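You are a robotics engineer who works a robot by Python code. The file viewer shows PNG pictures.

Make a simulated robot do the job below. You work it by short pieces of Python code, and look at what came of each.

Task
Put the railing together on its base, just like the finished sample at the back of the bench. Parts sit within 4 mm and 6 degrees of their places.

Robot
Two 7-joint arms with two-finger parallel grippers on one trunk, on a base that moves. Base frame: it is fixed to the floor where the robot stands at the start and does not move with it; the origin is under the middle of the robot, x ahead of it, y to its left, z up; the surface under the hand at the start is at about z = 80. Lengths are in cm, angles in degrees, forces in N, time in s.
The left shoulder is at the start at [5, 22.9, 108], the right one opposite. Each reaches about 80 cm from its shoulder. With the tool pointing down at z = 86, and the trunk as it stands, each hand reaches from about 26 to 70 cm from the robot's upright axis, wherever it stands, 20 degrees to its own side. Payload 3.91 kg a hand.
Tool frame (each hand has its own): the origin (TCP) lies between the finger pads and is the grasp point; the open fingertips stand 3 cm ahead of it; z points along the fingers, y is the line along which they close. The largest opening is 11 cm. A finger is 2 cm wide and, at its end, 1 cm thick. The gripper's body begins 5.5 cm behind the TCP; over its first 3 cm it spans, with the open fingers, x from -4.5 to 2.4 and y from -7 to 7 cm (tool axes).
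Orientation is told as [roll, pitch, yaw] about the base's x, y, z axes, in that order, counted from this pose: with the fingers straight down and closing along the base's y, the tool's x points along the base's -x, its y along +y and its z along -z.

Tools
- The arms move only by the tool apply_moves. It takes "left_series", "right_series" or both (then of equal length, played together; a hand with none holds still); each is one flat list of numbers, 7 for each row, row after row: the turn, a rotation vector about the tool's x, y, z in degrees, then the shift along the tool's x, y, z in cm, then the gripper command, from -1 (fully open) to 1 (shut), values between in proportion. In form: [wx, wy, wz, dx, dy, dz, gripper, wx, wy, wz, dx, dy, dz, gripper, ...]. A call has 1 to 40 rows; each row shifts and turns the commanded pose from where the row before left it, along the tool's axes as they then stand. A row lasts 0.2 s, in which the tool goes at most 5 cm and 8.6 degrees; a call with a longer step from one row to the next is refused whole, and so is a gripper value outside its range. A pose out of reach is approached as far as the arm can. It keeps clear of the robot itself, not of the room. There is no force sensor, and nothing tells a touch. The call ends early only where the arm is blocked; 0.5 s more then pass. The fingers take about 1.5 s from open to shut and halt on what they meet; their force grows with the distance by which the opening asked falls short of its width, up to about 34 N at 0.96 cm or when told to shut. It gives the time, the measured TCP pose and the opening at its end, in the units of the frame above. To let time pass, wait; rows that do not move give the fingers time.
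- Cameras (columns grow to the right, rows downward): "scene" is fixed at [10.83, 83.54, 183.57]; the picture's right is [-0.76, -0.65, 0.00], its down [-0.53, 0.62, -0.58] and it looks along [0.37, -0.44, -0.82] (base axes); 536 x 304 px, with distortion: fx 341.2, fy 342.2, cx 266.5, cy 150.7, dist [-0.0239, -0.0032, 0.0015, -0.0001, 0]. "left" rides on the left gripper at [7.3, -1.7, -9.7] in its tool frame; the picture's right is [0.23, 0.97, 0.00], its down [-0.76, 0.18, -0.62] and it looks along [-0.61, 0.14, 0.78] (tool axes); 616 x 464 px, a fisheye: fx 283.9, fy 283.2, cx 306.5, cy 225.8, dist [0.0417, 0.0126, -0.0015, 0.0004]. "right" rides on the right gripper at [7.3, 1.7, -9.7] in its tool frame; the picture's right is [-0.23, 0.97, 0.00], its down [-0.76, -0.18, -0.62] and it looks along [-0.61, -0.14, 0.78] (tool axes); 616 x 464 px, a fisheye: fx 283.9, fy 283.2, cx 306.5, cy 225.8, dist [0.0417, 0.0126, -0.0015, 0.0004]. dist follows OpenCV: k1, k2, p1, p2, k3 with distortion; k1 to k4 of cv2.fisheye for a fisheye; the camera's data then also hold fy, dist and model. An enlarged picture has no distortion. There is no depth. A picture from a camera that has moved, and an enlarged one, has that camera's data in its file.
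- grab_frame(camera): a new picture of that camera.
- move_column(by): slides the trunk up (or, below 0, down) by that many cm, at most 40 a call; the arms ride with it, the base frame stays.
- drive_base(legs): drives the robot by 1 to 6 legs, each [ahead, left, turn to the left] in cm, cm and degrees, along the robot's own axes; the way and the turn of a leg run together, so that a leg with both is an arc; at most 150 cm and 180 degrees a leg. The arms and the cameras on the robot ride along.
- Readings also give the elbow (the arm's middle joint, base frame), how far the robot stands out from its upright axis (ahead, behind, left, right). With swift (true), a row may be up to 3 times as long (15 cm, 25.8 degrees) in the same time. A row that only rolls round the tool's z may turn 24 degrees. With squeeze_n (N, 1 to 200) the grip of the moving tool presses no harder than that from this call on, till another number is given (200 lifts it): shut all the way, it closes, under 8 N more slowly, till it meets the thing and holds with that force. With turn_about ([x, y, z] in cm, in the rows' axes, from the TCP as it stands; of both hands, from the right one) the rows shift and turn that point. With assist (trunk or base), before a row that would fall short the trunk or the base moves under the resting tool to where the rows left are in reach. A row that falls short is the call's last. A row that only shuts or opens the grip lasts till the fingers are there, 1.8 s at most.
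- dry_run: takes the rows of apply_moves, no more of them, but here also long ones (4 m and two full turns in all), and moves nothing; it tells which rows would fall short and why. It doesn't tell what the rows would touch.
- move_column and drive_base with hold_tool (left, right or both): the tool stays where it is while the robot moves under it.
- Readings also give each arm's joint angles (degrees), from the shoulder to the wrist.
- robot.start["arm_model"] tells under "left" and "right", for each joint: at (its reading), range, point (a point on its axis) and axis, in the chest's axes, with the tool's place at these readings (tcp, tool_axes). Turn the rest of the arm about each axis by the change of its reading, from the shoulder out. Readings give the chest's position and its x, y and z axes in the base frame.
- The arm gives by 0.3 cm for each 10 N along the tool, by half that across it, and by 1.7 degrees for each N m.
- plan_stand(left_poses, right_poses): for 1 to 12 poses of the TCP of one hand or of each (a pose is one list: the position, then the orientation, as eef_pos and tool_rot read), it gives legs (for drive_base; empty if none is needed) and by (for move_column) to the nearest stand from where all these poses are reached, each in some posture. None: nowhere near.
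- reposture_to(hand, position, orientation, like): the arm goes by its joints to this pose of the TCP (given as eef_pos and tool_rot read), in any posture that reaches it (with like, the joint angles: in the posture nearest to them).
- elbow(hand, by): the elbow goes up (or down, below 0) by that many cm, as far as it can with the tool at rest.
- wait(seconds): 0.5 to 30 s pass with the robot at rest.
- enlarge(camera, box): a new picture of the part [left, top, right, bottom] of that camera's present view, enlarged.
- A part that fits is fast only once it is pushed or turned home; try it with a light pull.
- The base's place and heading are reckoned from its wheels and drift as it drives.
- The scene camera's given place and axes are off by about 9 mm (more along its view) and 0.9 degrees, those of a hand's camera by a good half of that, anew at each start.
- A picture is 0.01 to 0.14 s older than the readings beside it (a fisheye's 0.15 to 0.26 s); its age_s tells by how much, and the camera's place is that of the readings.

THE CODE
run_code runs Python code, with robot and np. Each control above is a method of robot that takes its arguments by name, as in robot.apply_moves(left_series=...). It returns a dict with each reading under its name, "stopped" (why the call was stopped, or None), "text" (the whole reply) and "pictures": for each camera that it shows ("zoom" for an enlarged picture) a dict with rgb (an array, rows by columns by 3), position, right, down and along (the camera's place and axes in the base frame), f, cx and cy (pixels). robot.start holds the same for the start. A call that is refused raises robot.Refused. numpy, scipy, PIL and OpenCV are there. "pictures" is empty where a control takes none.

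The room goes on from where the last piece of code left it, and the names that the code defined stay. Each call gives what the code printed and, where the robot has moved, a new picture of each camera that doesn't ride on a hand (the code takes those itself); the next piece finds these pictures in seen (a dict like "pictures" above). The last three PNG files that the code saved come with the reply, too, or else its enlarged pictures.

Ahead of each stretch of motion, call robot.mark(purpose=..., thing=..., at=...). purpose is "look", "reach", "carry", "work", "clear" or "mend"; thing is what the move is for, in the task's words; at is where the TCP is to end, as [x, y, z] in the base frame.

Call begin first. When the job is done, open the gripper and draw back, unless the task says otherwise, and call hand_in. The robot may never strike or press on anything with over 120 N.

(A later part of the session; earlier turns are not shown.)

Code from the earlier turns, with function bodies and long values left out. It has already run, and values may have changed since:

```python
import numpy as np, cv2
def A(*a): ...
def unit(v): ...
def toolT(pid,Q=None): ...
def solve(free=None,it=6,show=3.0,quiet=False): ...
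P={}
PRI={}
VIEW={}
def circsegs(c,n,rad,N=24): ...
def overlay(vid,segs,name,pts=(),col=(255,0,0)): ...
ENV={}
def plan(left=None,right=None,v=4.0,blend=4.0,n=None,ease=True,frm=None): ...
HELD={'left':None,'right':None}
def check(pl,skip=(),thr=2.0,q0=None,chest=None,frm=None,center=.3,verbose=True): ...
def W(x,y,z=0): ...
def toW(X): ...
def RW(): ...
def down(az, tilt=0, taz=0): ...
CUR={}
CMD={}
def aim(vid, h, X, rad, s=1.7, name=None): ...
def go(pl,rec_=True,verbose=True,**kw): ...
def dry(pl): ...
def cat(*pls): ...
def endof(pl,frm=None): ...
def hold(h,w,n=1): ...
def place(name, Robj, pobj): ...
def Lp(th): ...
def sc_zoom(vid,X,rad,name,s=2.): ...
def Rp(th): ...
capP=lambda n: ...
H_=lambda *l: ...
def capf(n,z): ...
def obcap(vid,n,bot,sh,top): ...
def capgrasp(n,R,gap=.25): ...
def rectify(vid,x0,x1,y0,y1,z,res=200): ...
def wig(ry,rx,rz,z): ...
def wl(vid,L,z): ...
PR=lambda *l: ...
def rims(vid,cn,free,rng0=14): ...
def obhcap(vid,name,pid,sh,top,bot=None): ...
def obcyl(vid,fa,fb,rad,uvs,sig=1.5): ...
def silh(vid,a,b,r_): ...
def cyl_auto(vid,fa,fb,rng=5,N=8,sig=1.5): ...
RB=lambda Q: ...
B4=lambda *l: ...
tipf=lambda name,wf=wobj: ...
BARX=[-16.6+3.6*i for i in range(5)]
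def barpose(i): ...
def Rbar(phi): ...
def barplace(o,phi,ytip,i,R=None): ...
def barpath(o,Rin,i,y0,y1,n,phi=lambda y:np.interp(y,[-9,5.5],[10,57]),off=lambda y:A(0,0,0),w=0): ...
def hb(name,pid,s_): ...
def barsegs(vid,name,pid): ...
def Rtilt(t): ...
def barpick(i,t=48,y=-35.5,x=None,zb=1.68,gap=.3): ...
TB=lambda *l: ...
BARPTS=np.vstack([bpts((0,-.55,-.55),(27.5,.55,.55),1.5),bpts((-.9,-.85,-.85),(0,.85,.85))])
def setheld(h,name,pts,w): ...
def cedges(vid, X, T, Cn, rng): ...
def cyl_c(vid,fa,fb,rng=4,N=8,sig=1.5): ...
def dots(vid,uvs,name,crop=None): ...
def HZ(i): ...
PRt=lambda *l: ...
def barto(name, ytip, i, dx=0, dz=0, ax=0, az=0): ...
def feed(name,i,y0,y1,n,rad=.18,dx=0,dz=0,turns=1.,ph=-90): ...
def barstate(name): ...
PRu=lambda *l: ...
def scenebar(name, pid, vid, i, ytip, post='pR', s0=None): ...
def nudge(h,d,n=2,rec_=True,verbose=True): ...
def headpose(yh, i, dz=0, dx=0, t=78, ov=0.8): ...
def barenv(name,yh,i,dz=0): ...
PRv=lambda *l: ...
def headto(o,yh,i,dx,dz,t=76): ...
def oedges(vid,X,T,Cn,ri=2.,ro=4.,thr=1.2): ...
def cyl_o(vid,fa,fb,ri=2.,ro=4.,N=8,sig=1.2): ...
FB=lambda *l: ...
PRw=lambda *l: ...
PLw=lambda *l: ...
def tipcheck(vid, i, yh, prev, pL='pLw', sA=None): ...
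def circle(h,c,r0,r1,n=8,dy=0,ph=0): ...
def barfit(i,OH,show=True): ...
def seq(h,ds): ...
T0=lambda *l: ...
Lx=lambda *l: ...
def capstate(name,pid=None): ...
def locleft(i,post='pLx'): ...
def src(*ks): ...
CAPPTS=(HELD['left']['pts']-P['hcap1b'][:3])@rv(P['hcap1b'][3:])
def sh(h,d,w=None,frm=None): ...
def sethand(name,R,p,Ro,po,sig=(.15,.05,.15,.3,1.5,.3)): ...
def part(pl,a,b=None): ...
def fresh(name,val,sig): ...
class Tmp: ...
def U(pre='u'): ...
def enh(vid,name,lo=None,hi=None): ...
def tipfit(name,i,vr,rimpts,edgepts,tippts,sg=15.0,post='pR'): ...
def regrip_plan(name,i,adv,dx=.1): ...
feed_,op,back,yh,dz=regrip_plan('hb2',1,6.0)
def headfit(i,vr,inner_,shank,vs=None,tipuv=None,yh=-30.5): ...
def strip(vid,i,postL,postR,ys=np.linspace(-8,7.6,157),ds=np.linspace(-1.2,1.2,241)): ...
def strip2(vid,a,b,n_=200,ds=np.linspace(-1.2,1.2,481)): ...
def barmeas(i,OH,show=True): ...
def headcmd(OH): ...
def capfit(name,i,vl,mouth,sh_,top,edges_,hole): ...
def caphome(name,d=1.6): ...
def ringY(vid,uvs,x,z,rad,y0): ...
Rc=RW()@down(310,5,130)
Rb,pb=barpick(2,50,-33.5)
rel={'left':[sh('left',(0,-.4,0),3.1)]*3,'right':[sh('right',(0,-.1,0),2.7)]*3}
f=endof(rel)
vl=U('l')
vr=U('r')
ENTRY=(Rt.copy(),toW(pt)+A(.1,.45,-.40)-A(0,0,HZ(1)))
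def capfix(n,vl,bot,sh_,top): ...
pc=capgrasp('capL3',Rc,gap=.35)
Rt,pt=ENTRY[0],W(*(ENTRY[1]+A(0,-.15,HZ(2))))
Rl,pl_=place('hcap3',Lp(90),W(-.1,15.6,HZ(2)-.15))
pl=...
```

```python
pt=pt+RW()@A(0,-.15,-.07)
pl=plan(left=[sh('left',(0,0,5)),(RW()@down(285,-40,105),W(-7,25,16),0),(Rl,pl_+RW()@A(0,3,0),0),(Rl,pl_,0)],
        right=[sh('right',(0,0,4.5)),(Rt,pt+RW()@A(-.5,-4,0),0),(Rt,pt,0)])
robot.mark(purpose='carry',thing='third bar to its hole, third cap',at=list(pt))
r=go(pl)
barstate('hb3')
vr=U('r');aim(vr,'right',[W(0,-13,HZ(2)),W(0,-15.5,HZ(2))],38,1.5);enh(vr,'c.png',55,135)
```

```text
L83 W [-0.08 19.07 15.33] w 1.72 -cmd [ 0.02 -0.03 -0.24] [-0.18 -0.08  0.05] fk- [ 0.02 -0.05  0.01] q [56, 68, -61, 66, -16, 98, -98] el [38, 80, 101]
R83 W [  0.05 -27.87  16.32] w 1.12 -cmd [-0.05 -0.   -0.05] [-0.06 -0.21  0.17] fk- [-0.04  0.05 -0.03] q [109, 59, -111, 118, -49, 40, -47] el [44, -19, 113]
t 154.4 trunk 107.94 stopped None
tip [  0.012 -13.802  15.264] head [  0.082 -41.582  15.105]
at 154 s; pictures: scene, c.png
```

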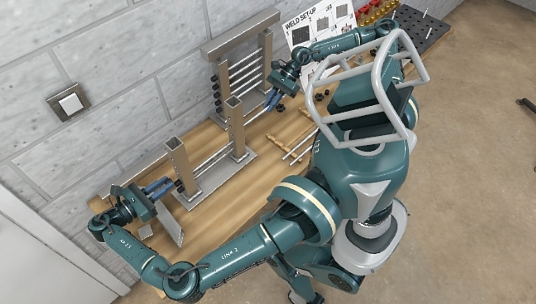

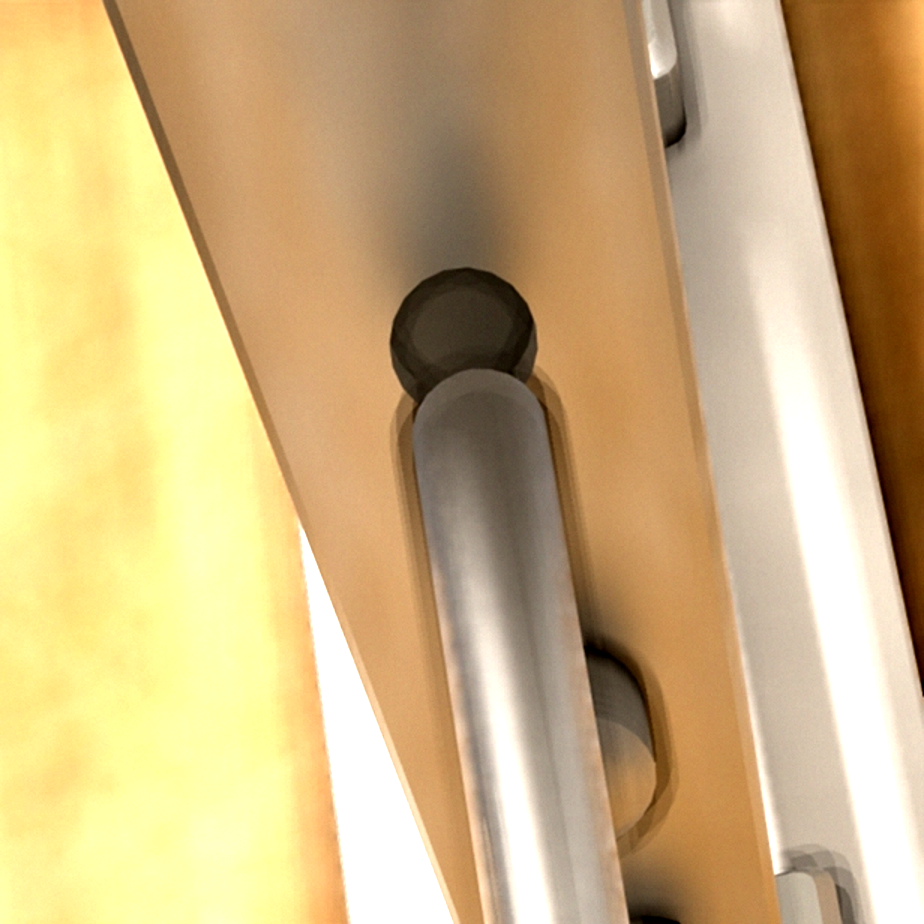

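```python
nm,e=tipfit('hb3',2,vr,[(391,345),(398,308),(425,279),(465,267),(505,280),(530,308),(537,345),(529,378),(400,382)],[(415,450),(425,530),(440,630),(456,740),(480,900),(548,430),(567,540),(585,650),(605,780),(624,900)],[(432,391),(455,373),(487,368),(520,380)])
```

```text
tip [ -0.01 -13.46  15.18] hole [  0.   -12.94  15.43] tip-hole [-0.01 -0.53 -0.25] diag -0.147 dir deg [-0.18 -0.16] inhand [ -9.47  -0.01  -9.59  -0.09 -50.16  -0.02] pose [-0.01  0.06  0.03] post [ -0.03 -10.96   1.43  -0.08   0.07   0.52]
at 154 s; pictures: a.png, b.png
```

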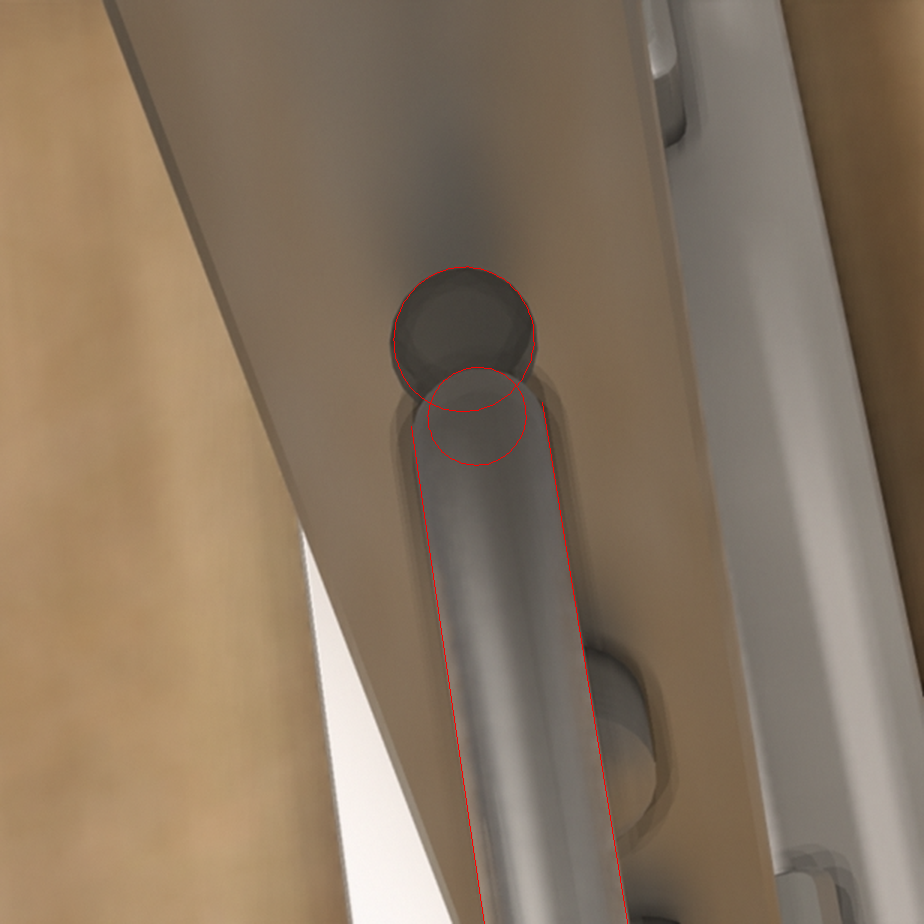

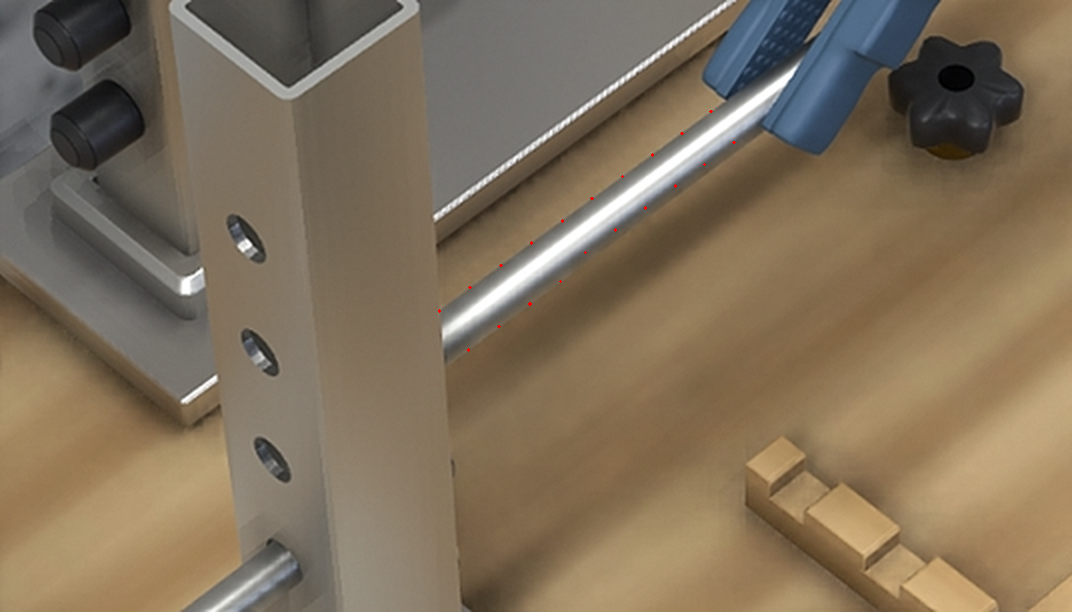

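```python
P['hb3']=P[nm].copy()
robot.mark(purpose='work',thing='third bar through the right post',at=list(CMD['right'][1]+RW()@A(0,11,.3)))
r=nudge('right',(-.02,.22,.31))
barstate('hb3')
vr=U('r');aim(vr,'right',[W(0,-13,HZ(2)),W(0,-15.5,HZ(2))],38,1.5);enh(vr,'c.png',55,135)
```

```text
L84 W [-0.1  19.11 15.33] w 1.72 -cmd [ 0.01  0.01 -0.24] [-0.15 -0.08  0.11] fk- [ 0.01 -0.02  0.  ] q [56, 68, -61, 66, -16, 98, -98] el [38, 80, 101]
R84 W [ -0.   -27.77  16.68] w 1.12 -cmd [-0.09 -0.12  0.01] [-0.09 -0.22  0.13] fk- [-0.02 -0.01 -0.03] q [109, 59, -111, 118, -49, 41, -47] el [44, -19, 113]
t 155.0 trunk 107.93 stopped None
tip [ -0.035 -13.427  15.506] head [  0.032 -41.207  15.601]
at 155 s; pictures: scene, c.png
```

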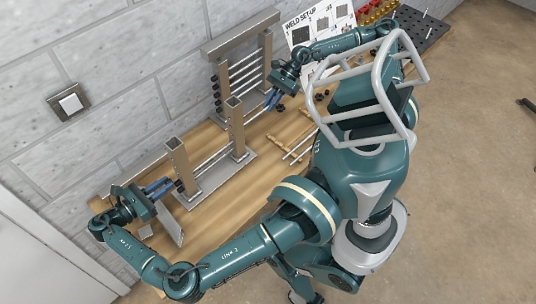

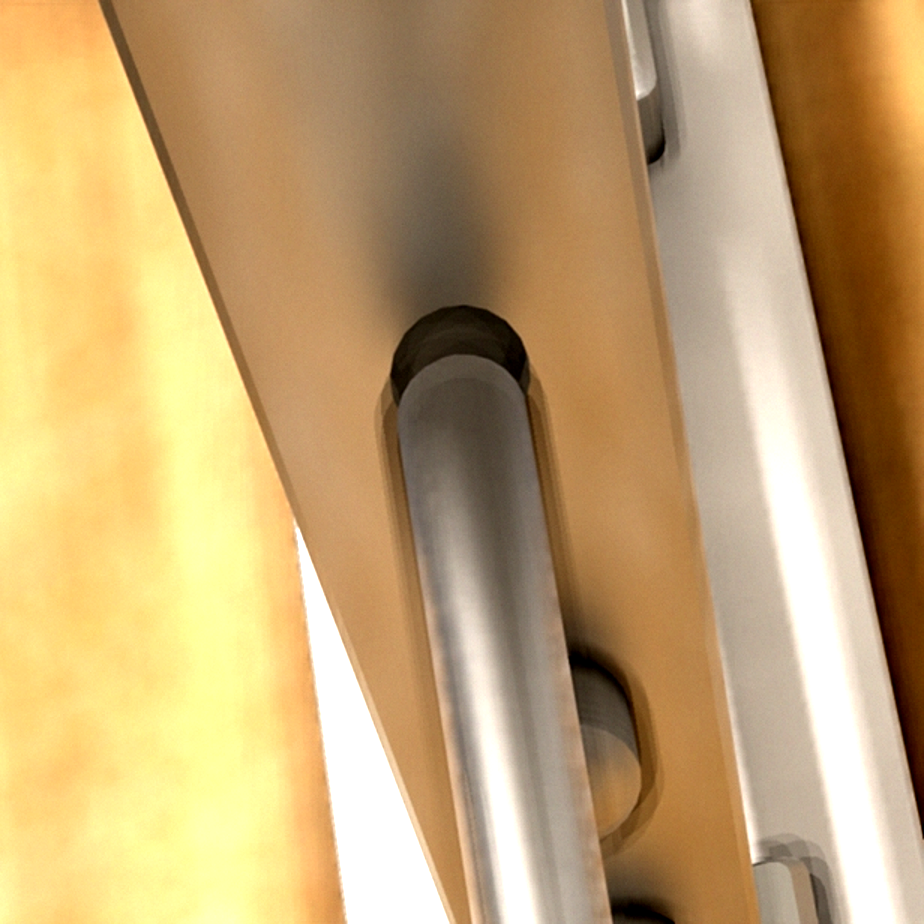

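```python
nm,e=tipfit('hb3',2,vr,[(391,375),(398,343),(424,316),(460,305),(497,315),(521,340),(530,372),(526,395),(397,402)],[(399,430),(411,530),(426,630),(442,750),(466,900),(529,420),(548,540),(566,650),(586,780),(606,900)],[(416,377),(440,359),(472,354),(503,366)])
if abs(e[0]+.02)<.08 and abs(e@A(.85,0,.53)-.02)<.06:
    P['hb3']=P[nm].copy();r=go(seq('right',[(0,.45,0),(0,.95,0)]));barstate('hb3')
    vr=U('r');aim(vr,'right',[W(0,-13,HZ(2)),W(0,-15.5,HZ(2))],38,1.5);enh(vr,'c.png',55,135)
```

```text
tip [ -0.05 -13.3   15.49] hole [ -0.   -12.93  15.43] tip-hole [-0.05 -0.37  0.06] diag -0.014 dir deg [-0.17 -0.35] inhand [ -9.4   -0.01  -9.55  -0.09 -50.33  -0.06] pose [0.   0.05 0.03] post [ -0.04 -10.95   1.43  -0.08   0.06   0.51]
L85 W [-0.1  19.11 15.36] w 1.72 -cmd [ 0.01  0.01 -0.21] [-0.15 -0.09  0.11] fk- [ 0.01 -0.02  0.04] q [56, 68, -61, 66, -16, 98, -98] el [38, 80, 101]
R85 W [ -0.01 -26.73  16.69] w 1.12 -cmd [-0.08 -0.03  0.02] [-0.17 -0.15  0.17] fk- [ 0.03  0.02 -0.08] q [109, 57, -111, 118, -50, 39, -45] el [45, -18, 113]
t 155.9 trunk 108.0 stopped None
tip [ -0.07  -12.31   15.445] head [  0.034 -40.089  15.662]
at 156 s; pictures: scene, a.png, b.png, c.png
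```

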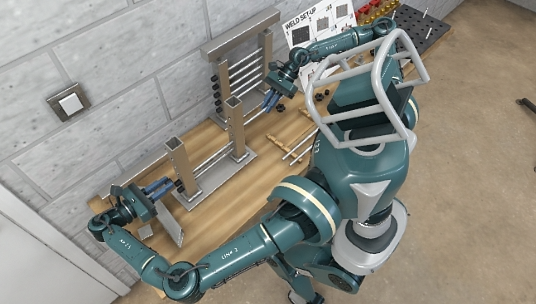

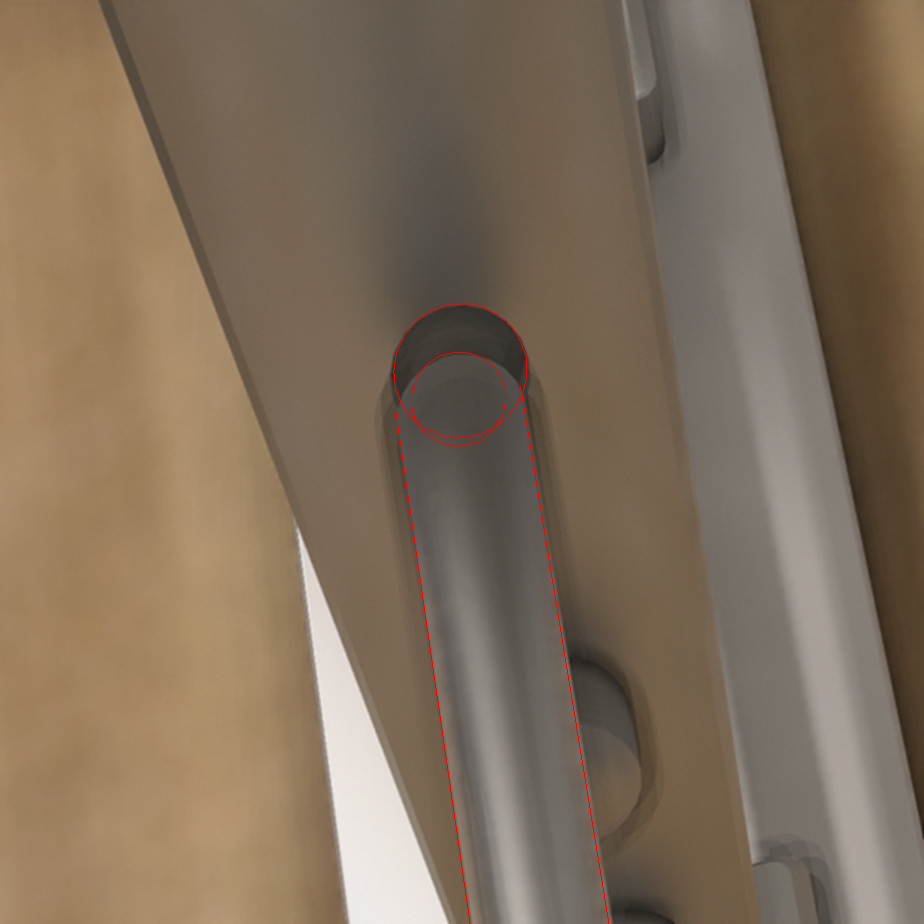

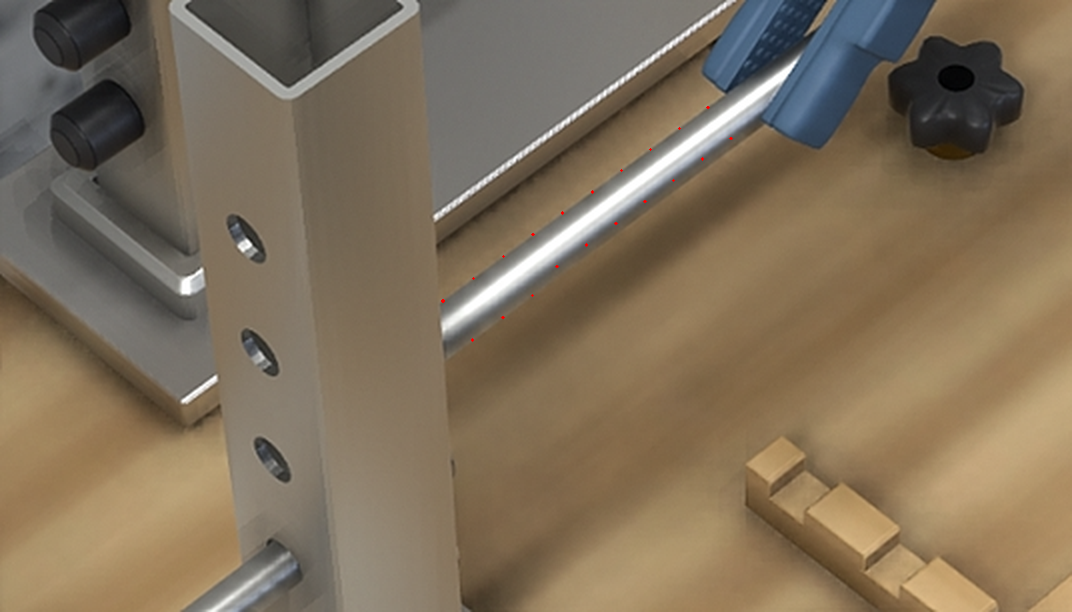

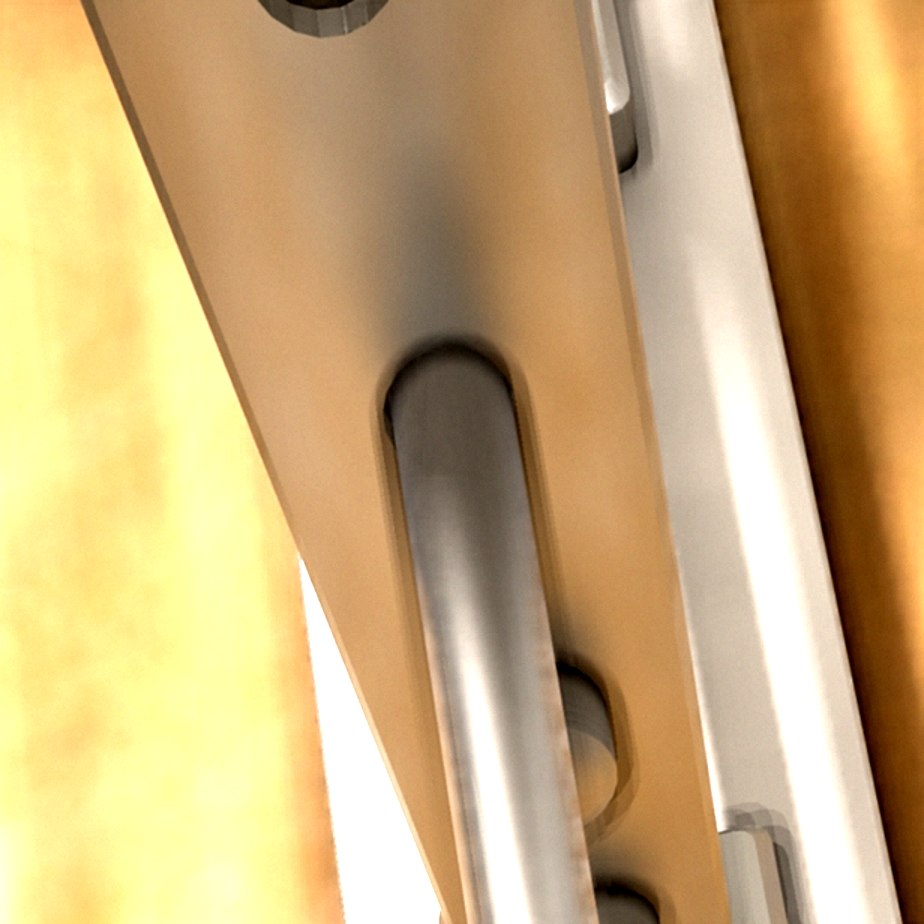

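```python
def defl(h): return (toolT(CUR[h])[1]-CMD[h][1])@RW()
def through_right(name,i,d0=(-.02,3.65,-.06),dx=0.):
    global yh,dz
    r=go(seq('right',[(d0[0],1.3,d0[2]),(d0[0],2.5,d0[2]),(d0[0],d0[1]-.55,d0[2]),(d0[0],d0[1],d0[2])]));barstate(name)
    if r['stopped'] or defl('right')[1]<-.27: print('BLOCKED');return False
    adv=-16.75-toW(CMD['right'][1])[1]
    feed_,op,back,yh,dz=regrip_plan(name,i,adv,dx=dx)
    r=go(feed_);barstate(name);HELD['right']=None
    if r['stopped'] or defl('right')[1]<-.4: print('BLOCKED 2');return False
    yh=toW(hb(name,CUR['right'],0)(P))[1]+.1;dz=-(.09+.031*(-12.9-yh));Rh,ph=headpose(yh,i,dz=dz-.05,dx=dx,t=76,ov=.7)
    f=endof(op);p0=toW(f['right'][1]);back=plan(right=[(Rtilt(52),W(p0[0],yh+4.5,p0[2]-.4),3.0),(Rh,ph,3.0)],frm=f)
    robot.mark(purpose='reach',thing="the bar's head, to push it on",at=list(ph))
    r=go(cat(op,back))
    vr=U('r');aim(vr,'right',[W(dx,yh-.5,HZ(i)+dz),W(dx,yh+4,HZ(i)+dz)],45,1.5)
    a,b=W(dx,yh,HZ(i)+dz),W(dx,-13,HZ(i)-.09)
    overlay(vr,silh(vr,a,b,.59)+circsegs(a,b-a,.88)+circsegs(a-unit(b-a)*.75,b-a,.88),'a.png');return True
through_right('hb3',2)
```

```text
L86 W [-0.1  19.12 15.34] w 1.72 -cmd [ 0.01  0.02 -0.23] [-0.15 -0.08  0.11] fk- [ 0.01 -0.03  0.01] q [56, 68, -61, 66, -16, 98, -98] el [38, 80, 101]
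R86 W [  0.14 -22.99  16.6 ] w 1.12 -cmd [ 0.09  0.05 -0.02] [-0.07 -0.17  0.2 ] fk- [-0.08 -0.01 -0.04] q [109, 50, -111, 117, -52, 35, -40] el [47, -16, 114]
t 157.0 trunk 107.95 stopped None
tip [ 0.066 -8.566 15.376] head [  0.187 -36.346  15.547]
L87 W [-0.11 19.1  15.32] w 1.72 -cmd [ 0.   -0.   -0.25] [-0.16 -0.06  0.07] fk- [ 0.02 -0.04 -0.02] q [56, 68, -61, 65, -16, 98, -98] el [38, 80, 101]
R87 W [  0.09 -16.76  16.67] w 1.12 -cmd [ 0.04 -0.01  0.06] [ 0.03 -0.22  0.18] fk- [ 0.02 -0.01 -0.02] q [110, 38, -112, 113, -54, 28, -32] el [51, -11, 116]
t 158.3 trunk 108.04 stopped None
tip [ 0.028 -2.332 15.475] head [  0.139 -30.111  15.594]
L88 W [-0.11 19.11 15.34] w 1.72 -cmd [-0.    0.01 -0.23] [-0.15 -0.09  0.07] fk- [ 0.02 -0.02  0.  ] q [56, 68, -61, 66, -16, 98, -98] el [38, 80, 102]
R88 W [  0.04 -33.37  15.51] w 2.99 -cmd [ 0.04 -0.02  0.02] [-0.26 -0.2  -0.1 ] fk- [ 0.01 -0.07 -0.05] q [79, 74, -92, 114, -18, 43, -90] el [38, -23, 106]
t 161.2 trunk 107.94 stopped None
at 161 s; pictures: scene, a.png
```

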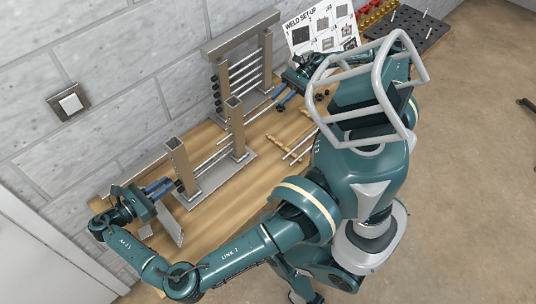

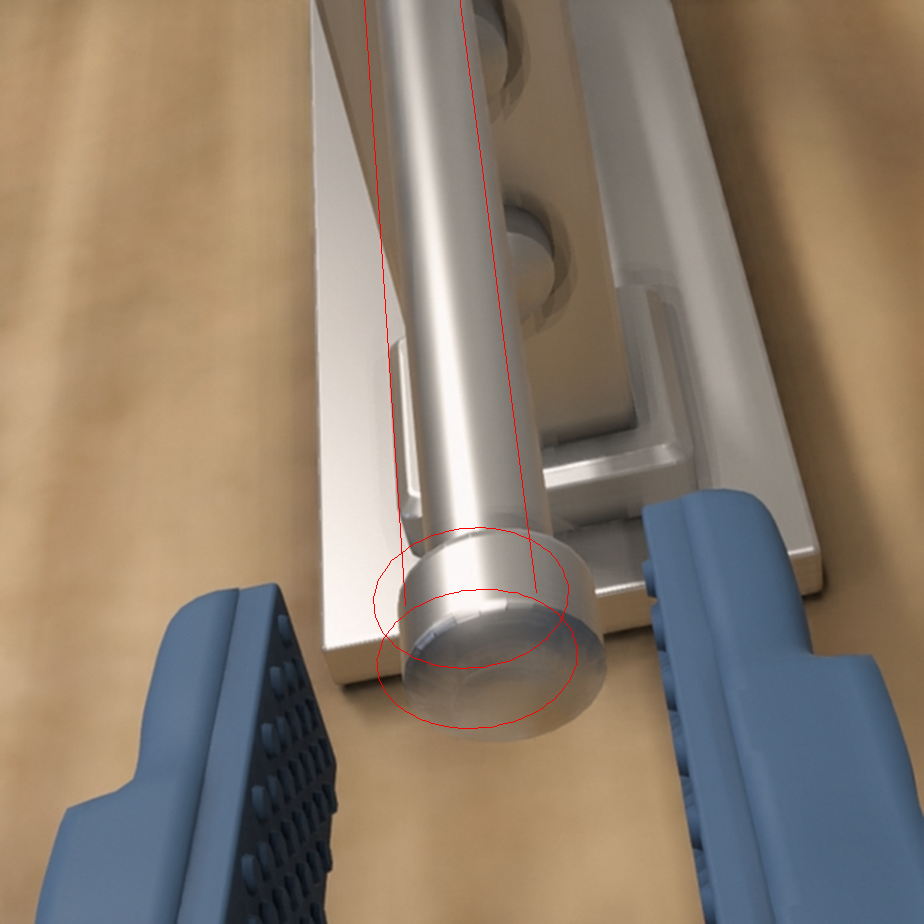

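```python
r=go(hold('right',0.))
vr=U('r');aim(vr,'right',[W(0,yh-.5,HZ(2)+dz),W(0,yh+2,HZ(2)+dz)],32,1.5,'a.png')
vs=U('s');sc_zoom(vs,[W(0,-2.3,HZ(2)),W(0,-9,HZ(2)),W(0,-9,HZ(3))],6,'b.png')
```

```text
L89 W [-0.11 19.11 15.33] w 1.72 -cmd [ 0.    0.01 -0.24] [-0.15 -0.09  0.07] fk- [ 0.02 -0.02 -0.01] q [56, 68, -61, 66, -16, 98, -98] el [38, 80, 102]
R89 W [  0.04 -33.33  15.52] w 1.69 -cmd [0.05 0.02 0.03] [-0.26 -0.27 -0.05] fk- [ 0.02 -0.04 -0.02] q [79, 74, -92, 114, -18, 43, -90] el [38, -23, 106]
t 161.7 trunk 107.92 stopped None
at 162 s; pictures: scene, a.png, b.png
```

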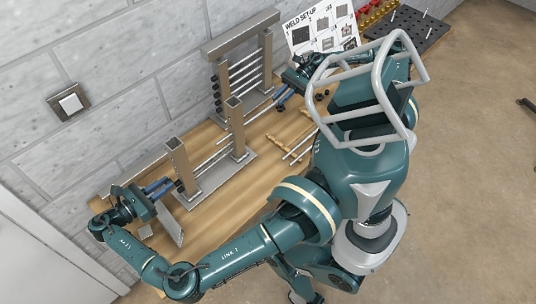

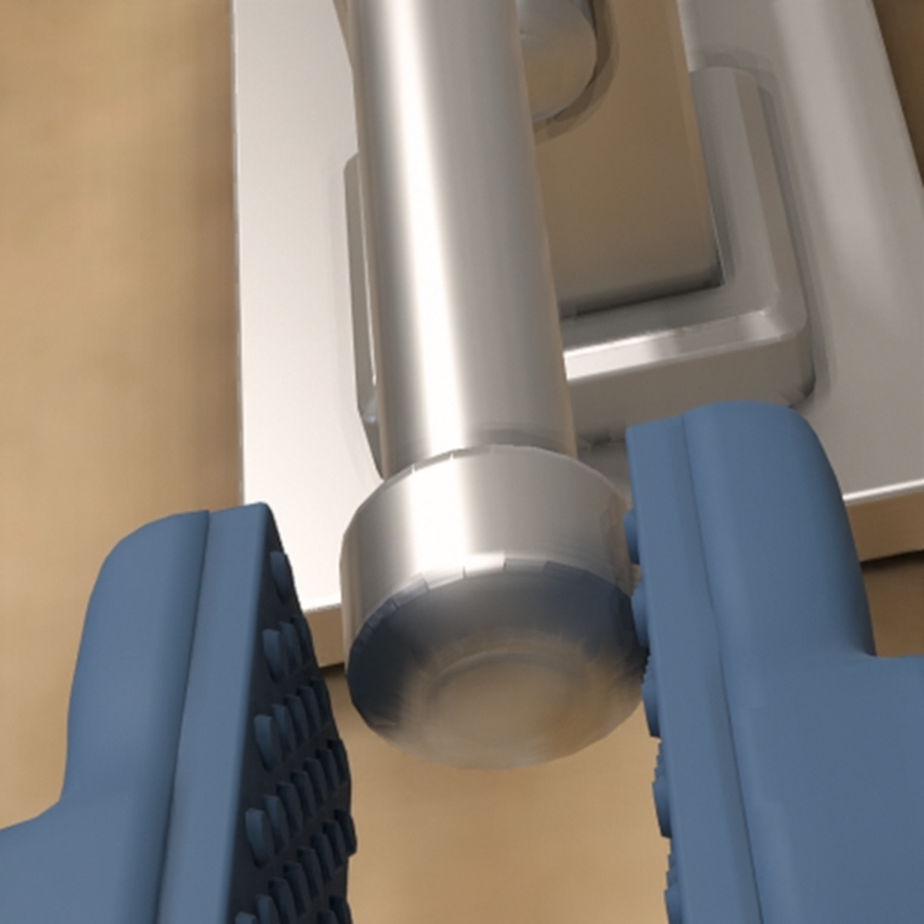

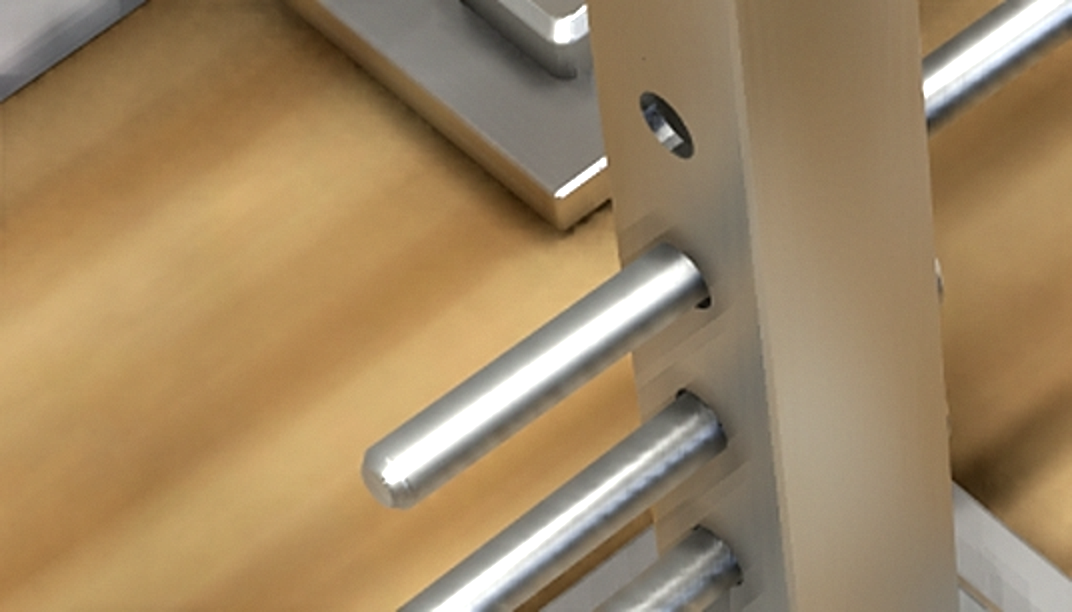

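```python
OH=headfit(2,vr,[(341,560),(352,520),(385,483),(425,459),(470,447),(515,446),(560,455),(600,475),(625,500)],[(346,0),(363,200),(382,465),(513,0),(548,250),(577,450)],vs,(377,482),yh=-30.1)
Rh,ph=headto(OH,-19.05,2,.0,-.0)
pl=plan(right=[(Rh,ph,0.)],v=3.)
robot.mark(purpose='work',thing='third bar on through the left post',at=list(ph+RW()@A(0,6,0)))
r=go(pl)
barmeas(2,OH)
```

```text
tip uv [378.232 486.438]
bar [  0.11 -30.09  14.79   1.99  -0.     0.12] tip [ 0.05 -2.33 15.75] OH [0.121 0.08  3.342] pose [-0.03 -0.03 -0.03]
L90 W [-0.06 19.1  15.42] w 1.72 -cmd [ 0.05  0.   -0.15] [-0.13 -0.15  0.06] fk- [-0.03 -0.04  0.01] q [56, 68, -61, 65, -16, 98, -99] el [38, 80, 101]
R90 W [ -0.1  -22.4   16.36] w 1.7 -cmd [-0.03 -0.07  0.23] [-0.33 -0.24 -0.26] fk- [-0.   -0.01 -0.02] q [83, 57, -96, 117, -24, 25, -80] el [45, -18, 106]
t 163.5 trunk 108.21 stopped None
 head [  0.   -19.11   0.23] scene diag at -9 -0.112 at tip -0.338 | hand at -13 -0.093 at tip -0.082 (n 10) | dx -0.13 dz -0.43 | dz by lever -0.64 gap 0.39
at 164 s; pictures: scene, a.png
```

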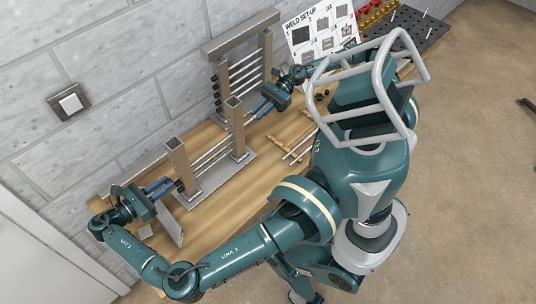

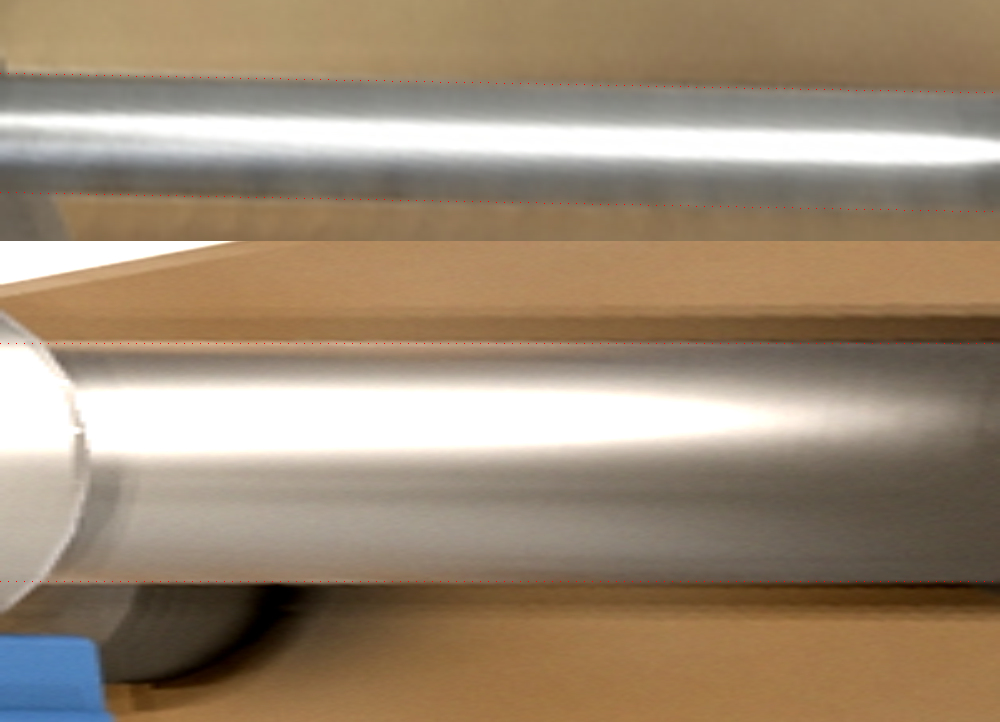

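```python
r=nudge('right',(-.07,.15,-.23))
barmeas(2,OH)
```

```text
L91 W [-0.07 19.12 15.4 ] w 1.72 -cmd [ 0.04  0.01 -0.17] [-0.13 -0.11  0.1 ] fk- [-0.04 -0.05  0.02] q [56, 68, -61, 65, -16, 98, -99] el [38, 80, 101]
R91 W [ -0.11 -22.27  16.22] w 1.7 -cmd [ 0.03 -0.1   0.32] [-0.08 -0.26 -0.12] fk- [-0.01  0.03 -0.04] q [82, 57, -95, 117, -24, 25, -80] el [46, -18, 106]
t 164.2 trunk 108.27 stopped None
 head [ -0.02 -18.98   0.09] scene diag at -9 -0.102 at tip -0.110 | hand at -13 -0.086 at tip -0.107 (n 10) | dx -0.10 dz -0.04 | dz by lever -0.38 gap 0.25
at 164 s; pictures: scene, a.png
```

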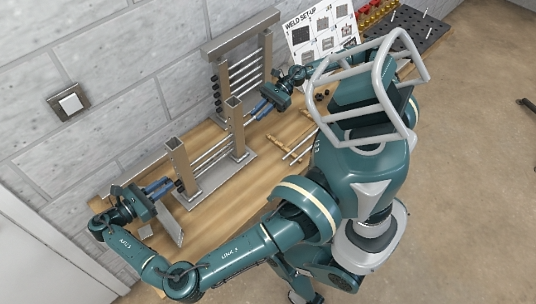

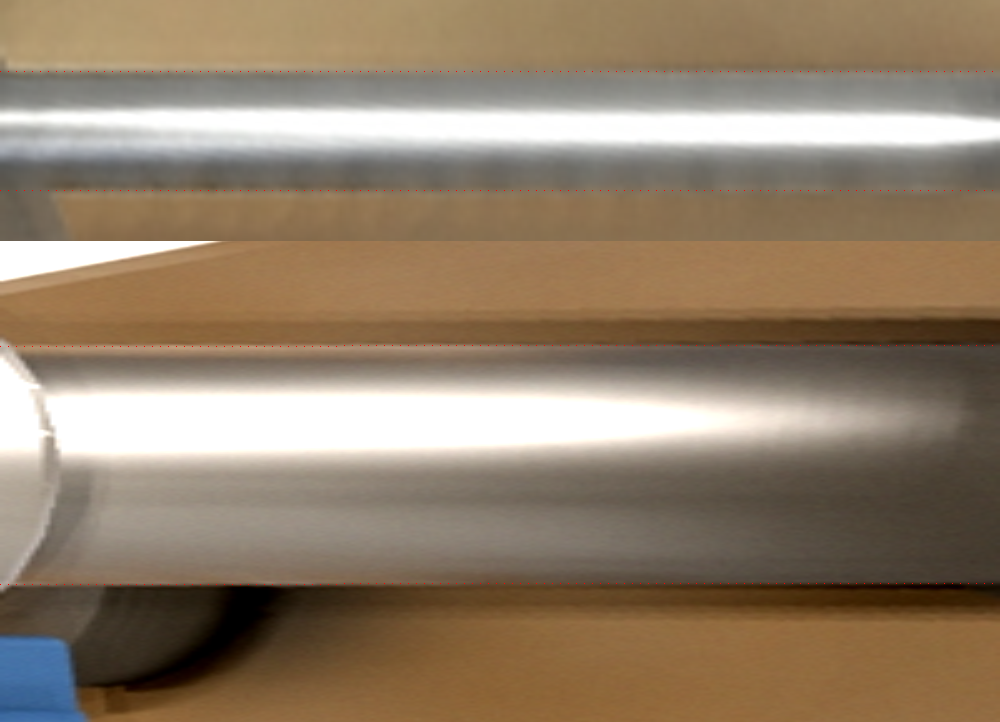

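```python
def bar_finish(i,OH):
    hc=headcmd(OH)
    Rh,ph=headto(OH,-14.6,i,hc[0]+.08,hc[2]-HZ(i),t=84)
    r=go(plan(right=[(Rh,ph,0.)],n=4))
    if r['stopped'] or defl('right')[1]<-.3: print('BLOCKED last wall');return False
    r=go(seq('right',[(0,1.,0),(0,1.85,0)]))
    global vl,vr
    vl=U('l');aim(vl,'left',[W(0,13.5,HZ(i)),W(0,17,HZ(i))],35,1.5,'a.png')
    vr=U('r');aim(vr,'right',[W(0,-13.4,HZ(i))],50,1.,'b.png');return True
r=go(seq('right',[(-.04,.4,-.02),(-.04,.8,-.02)]))
barmeas(2,OH)
if defl('right')[1]>-.28: bar_finish(2,OH)
```

```text
L92 W [-0.07 19.1  15.42] w 1.72 -cmd [ 0.03 -0.   -0.15] [-0.13 -0.12  0.06] fk- [-0.03 -0.03  0.01] q [56, 68, -61, 65, -16, 98, -99] el [38, 80, 101]
R92 W [ -0.05 -21.49  16.2 ] w 1.7 -cmd [ 0.13 -0.13  0.31] [ 0.06 -0.43 -0.04] fk- [-0.01  0.04 -0.03] q [82, 56, -95, 116, -24, 24, -80] el [46, -18, 105]
t 164.8 trunk 108.28 stopped None
 head [ -0.01 -18.26  -0.05] scene diag at -9 -0.102 at tip 0.018 | hand at -13 -0.074 at tip -0.049 (n 10) | dx -0.03 dz 0.08 | dz by lever -0.09 gap -0.47
L93 W [-0.07 19.1  15.52] w 1.72 -cmd [ 0.04 -0.   -0.05] [-0.16 -0.14  0.03] fk- [-0.03 -0.03 -0.02] q [56, 68, -60, 66, -16, 98, -98] el [38, 80, 101]
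R93 W [ -0.1  -17.93  15.76] w 1.7 -cmd [0.01 0.01 0.34] [ 0.33 -0.15 -0.01] fk- [-0.01  0.03 -0.01] q [72, 50, -87, 114, -17, 21, -91] el [48, -16, 101]
t 166.0 trunk 107.87 stopped None
L94 W [-0.12 18.98 15.49] w 1.72 -cmd [-0.02 -0.12 -0.08] [-0.11 -0.12  0.08] fk- [ 0.02  0.08 -0.02] q [56, 68, -61, 66, -16, 98, -98] el [38, 80, 101]
R94 W [ -0.09 -16.46  15.8 ] w 1.7 -cmd [-0.01 -0.37  0.38] [ 0.46 -0.26 -0.29] fk- [ 0.03  0.07 -0.02] q [72, 47, -88, 113, -18, 18, -90] el [48, -14, 101]
t 166.8 trunk 107.89 stopped None
at 167 s; pictures: scene, a.png, b.png
```

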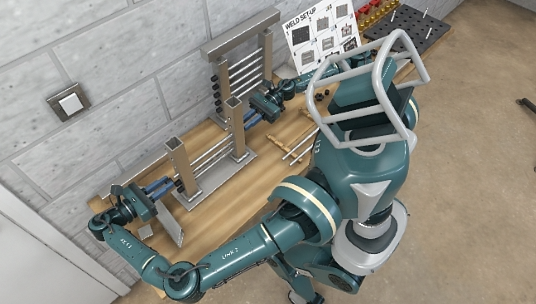

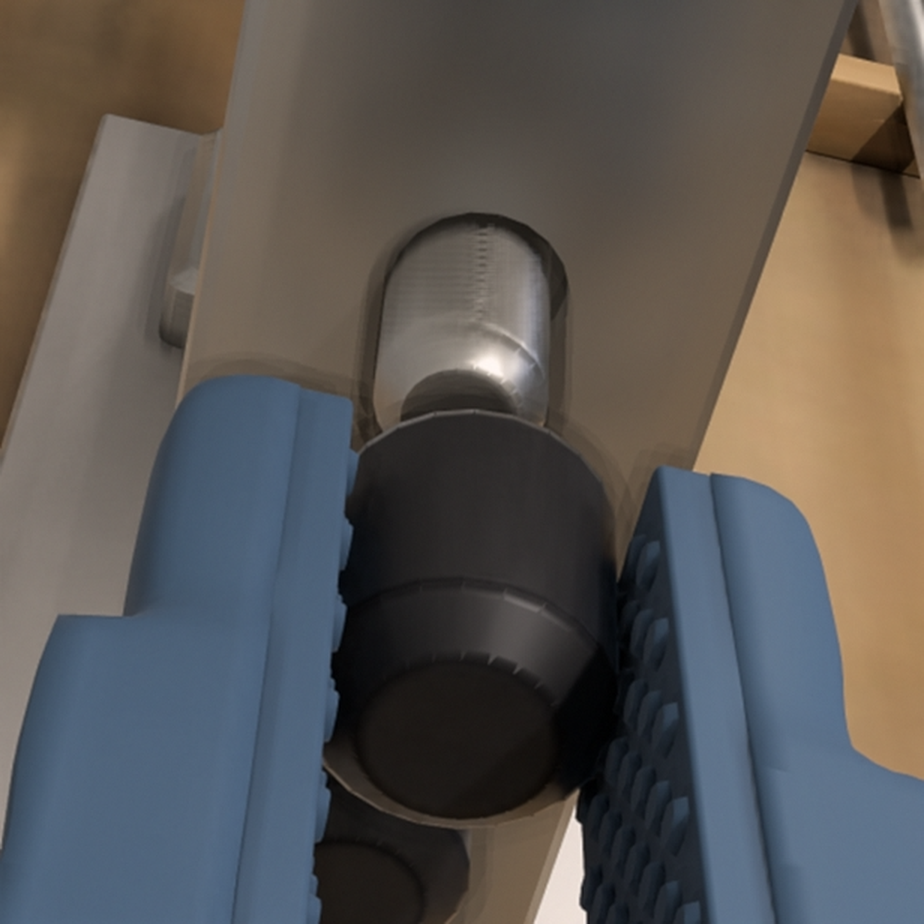

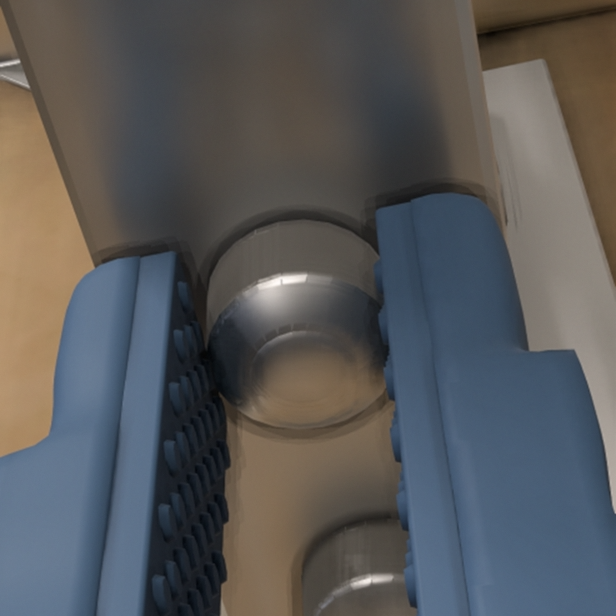

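```python
e=capfit('hcap3',2,vl,[(358,452),(395,425),(435,411),(480,411),(520,420),(560,440),(595,475)],[(345,607),(385,587),(430,579),(470,578),(510,587),(548,604),(585,635)],[(356,730),(372,690),(410,665),(455,658),(500,667),(535,692),(556,735),(540,785),(500,812),(450,817),(395,800),(365,768)],[(385,290),(375,390),(550,300),(548,400)],[(388,268),(410,236),(445,217),(480,213),(520,224),(550,246),(567,285)])
def cap_on(name,e):
    robot.mark(purpose='work',thing='cap onto the bar',at=list(CMD['left'][1]+RW()@A(-e[0],-e[1]-1.5,-e[2])))
    r=go(seq('left',[(-e[0],-e[1]*.55,-e[2]),(-e[0],-e[1]-.05,-e[2]),(-e[0],-e[1]-.55,-e[2])]));m=capstate(name)
    if defl('left')[1]>.2: print('CAP BLOCKED');return False
    d=m[1]-13.15+.85-defl('left')[1]*-1*0
    pl={**seq('left',[(0,-.6,0),(0,-d+.5,0),(0,-d,0)]),**seq('right',[(0,0,0),(0,.25,0),(0,.45,0)])}
    r=go(pl);m1=capstate(name);dl=defl('left')[1]
    b=dl+.5
    pl={**seq('left',[(0,b*.5,0),(0,b*.8,0),(0,b,0)]),**seq('right',[(0,-.3,0),(0,-.6,0),(0,-.6,0)])}
    r=go(pl);m2=capstate(name);print('moved on pull %.2f'%(m2-m1)[1]);return True
if np.abs(e[[0,2]]).max()<.35: cap_on('hcap3',e)
aim(U('l'),'left',[W(0,14,HZ(2))],60,1.,'b.png')
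```

```text
inhand [-0.   -0.01  3.27 -0.3   4.34  0.08] mouth [-0.07 15.72 15.14] tip [ 0.04 14.63 15.33] mouth-tip [-0.1   1.09 -0.19] axis [-0.1 -0.5] pose [ 0.03 -0.01 -0.06]
L95 W [-0.02 17.5  15.62] w 1.72 -cmd [-0.01  0.04 -0.13] [-0.08 -0.14  0.11] fk- [ 0.   -0.    0.01] q [55, 68, -60, 70, -16, 95, -98] el [38, 80, 101]
R95 W [ -0.12 -16.45  15.79] w 1.7 -cmd [-0.03 -0.37  0.37] [ 0.53 -0.32 -0.25] fk- [-0.01  0.07 -0.04] q [72, 47, -88, 113, -18, 19, -90] el [48, -15, 101]
t 167.8 trunk 107.85 stopped None
cap mouth [ 0.008 14.235 15.342] axis [ -0.1 -57.3  -0.5]
L96 W [-0.06 16.49 15.7 ] w 1.72 -cmd [ 0.02  0.97 -0.06] [ 0.09 -0.13  0.54] fk- [ 0.04 -0.04  0.04] q [55, 69, -60, 72, -16, 92, -97] el [37, 81, 101]
R96 W [ -0.06 -16.26  15.66] w 1.69 -cmd [-0.   -0.63  0.25] [ 0.16 -0.23 -0.2 ] fk- [-0.   -0.04 -0.06] q [72, 47, -88, 113, -18, 18, -90] el [49, -15, 101]
t 168.7 trunk 107.85 stopped None
cap mouth [-0.009 13.233 15.41 ] axis [  0.4 -57.3  -0.6]
L97 W [ 0.09 16.58 15.67] w 1.72 -cmd [ 0.07 -0.42 -0.09] [-0.11 -0.08 -0.06] fk- [-0.04  0.04 -0.01] q [55, 68, -60, 71, -16, 94, -97] el [38, 81, 101]
R97 W [ -0.08 -16.18  15.69] w 1.7 -cmd [0.03 0.05 0.27] [ 0.12 -0.23 -0.3 ] fk- [-0.02 -0.02 -0.02] q [72, 47, -88, 113, -18, 18, -90] el [49, -15, 101]
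t 169.6 trunk 107.88 stopped None
cap mouth [ 0.113 13.321 15.391] axis [ -0.2 -57.3  -0.4]
moved on pull 0.09
at 170 s; pictures: scene, a.png, b.png
```

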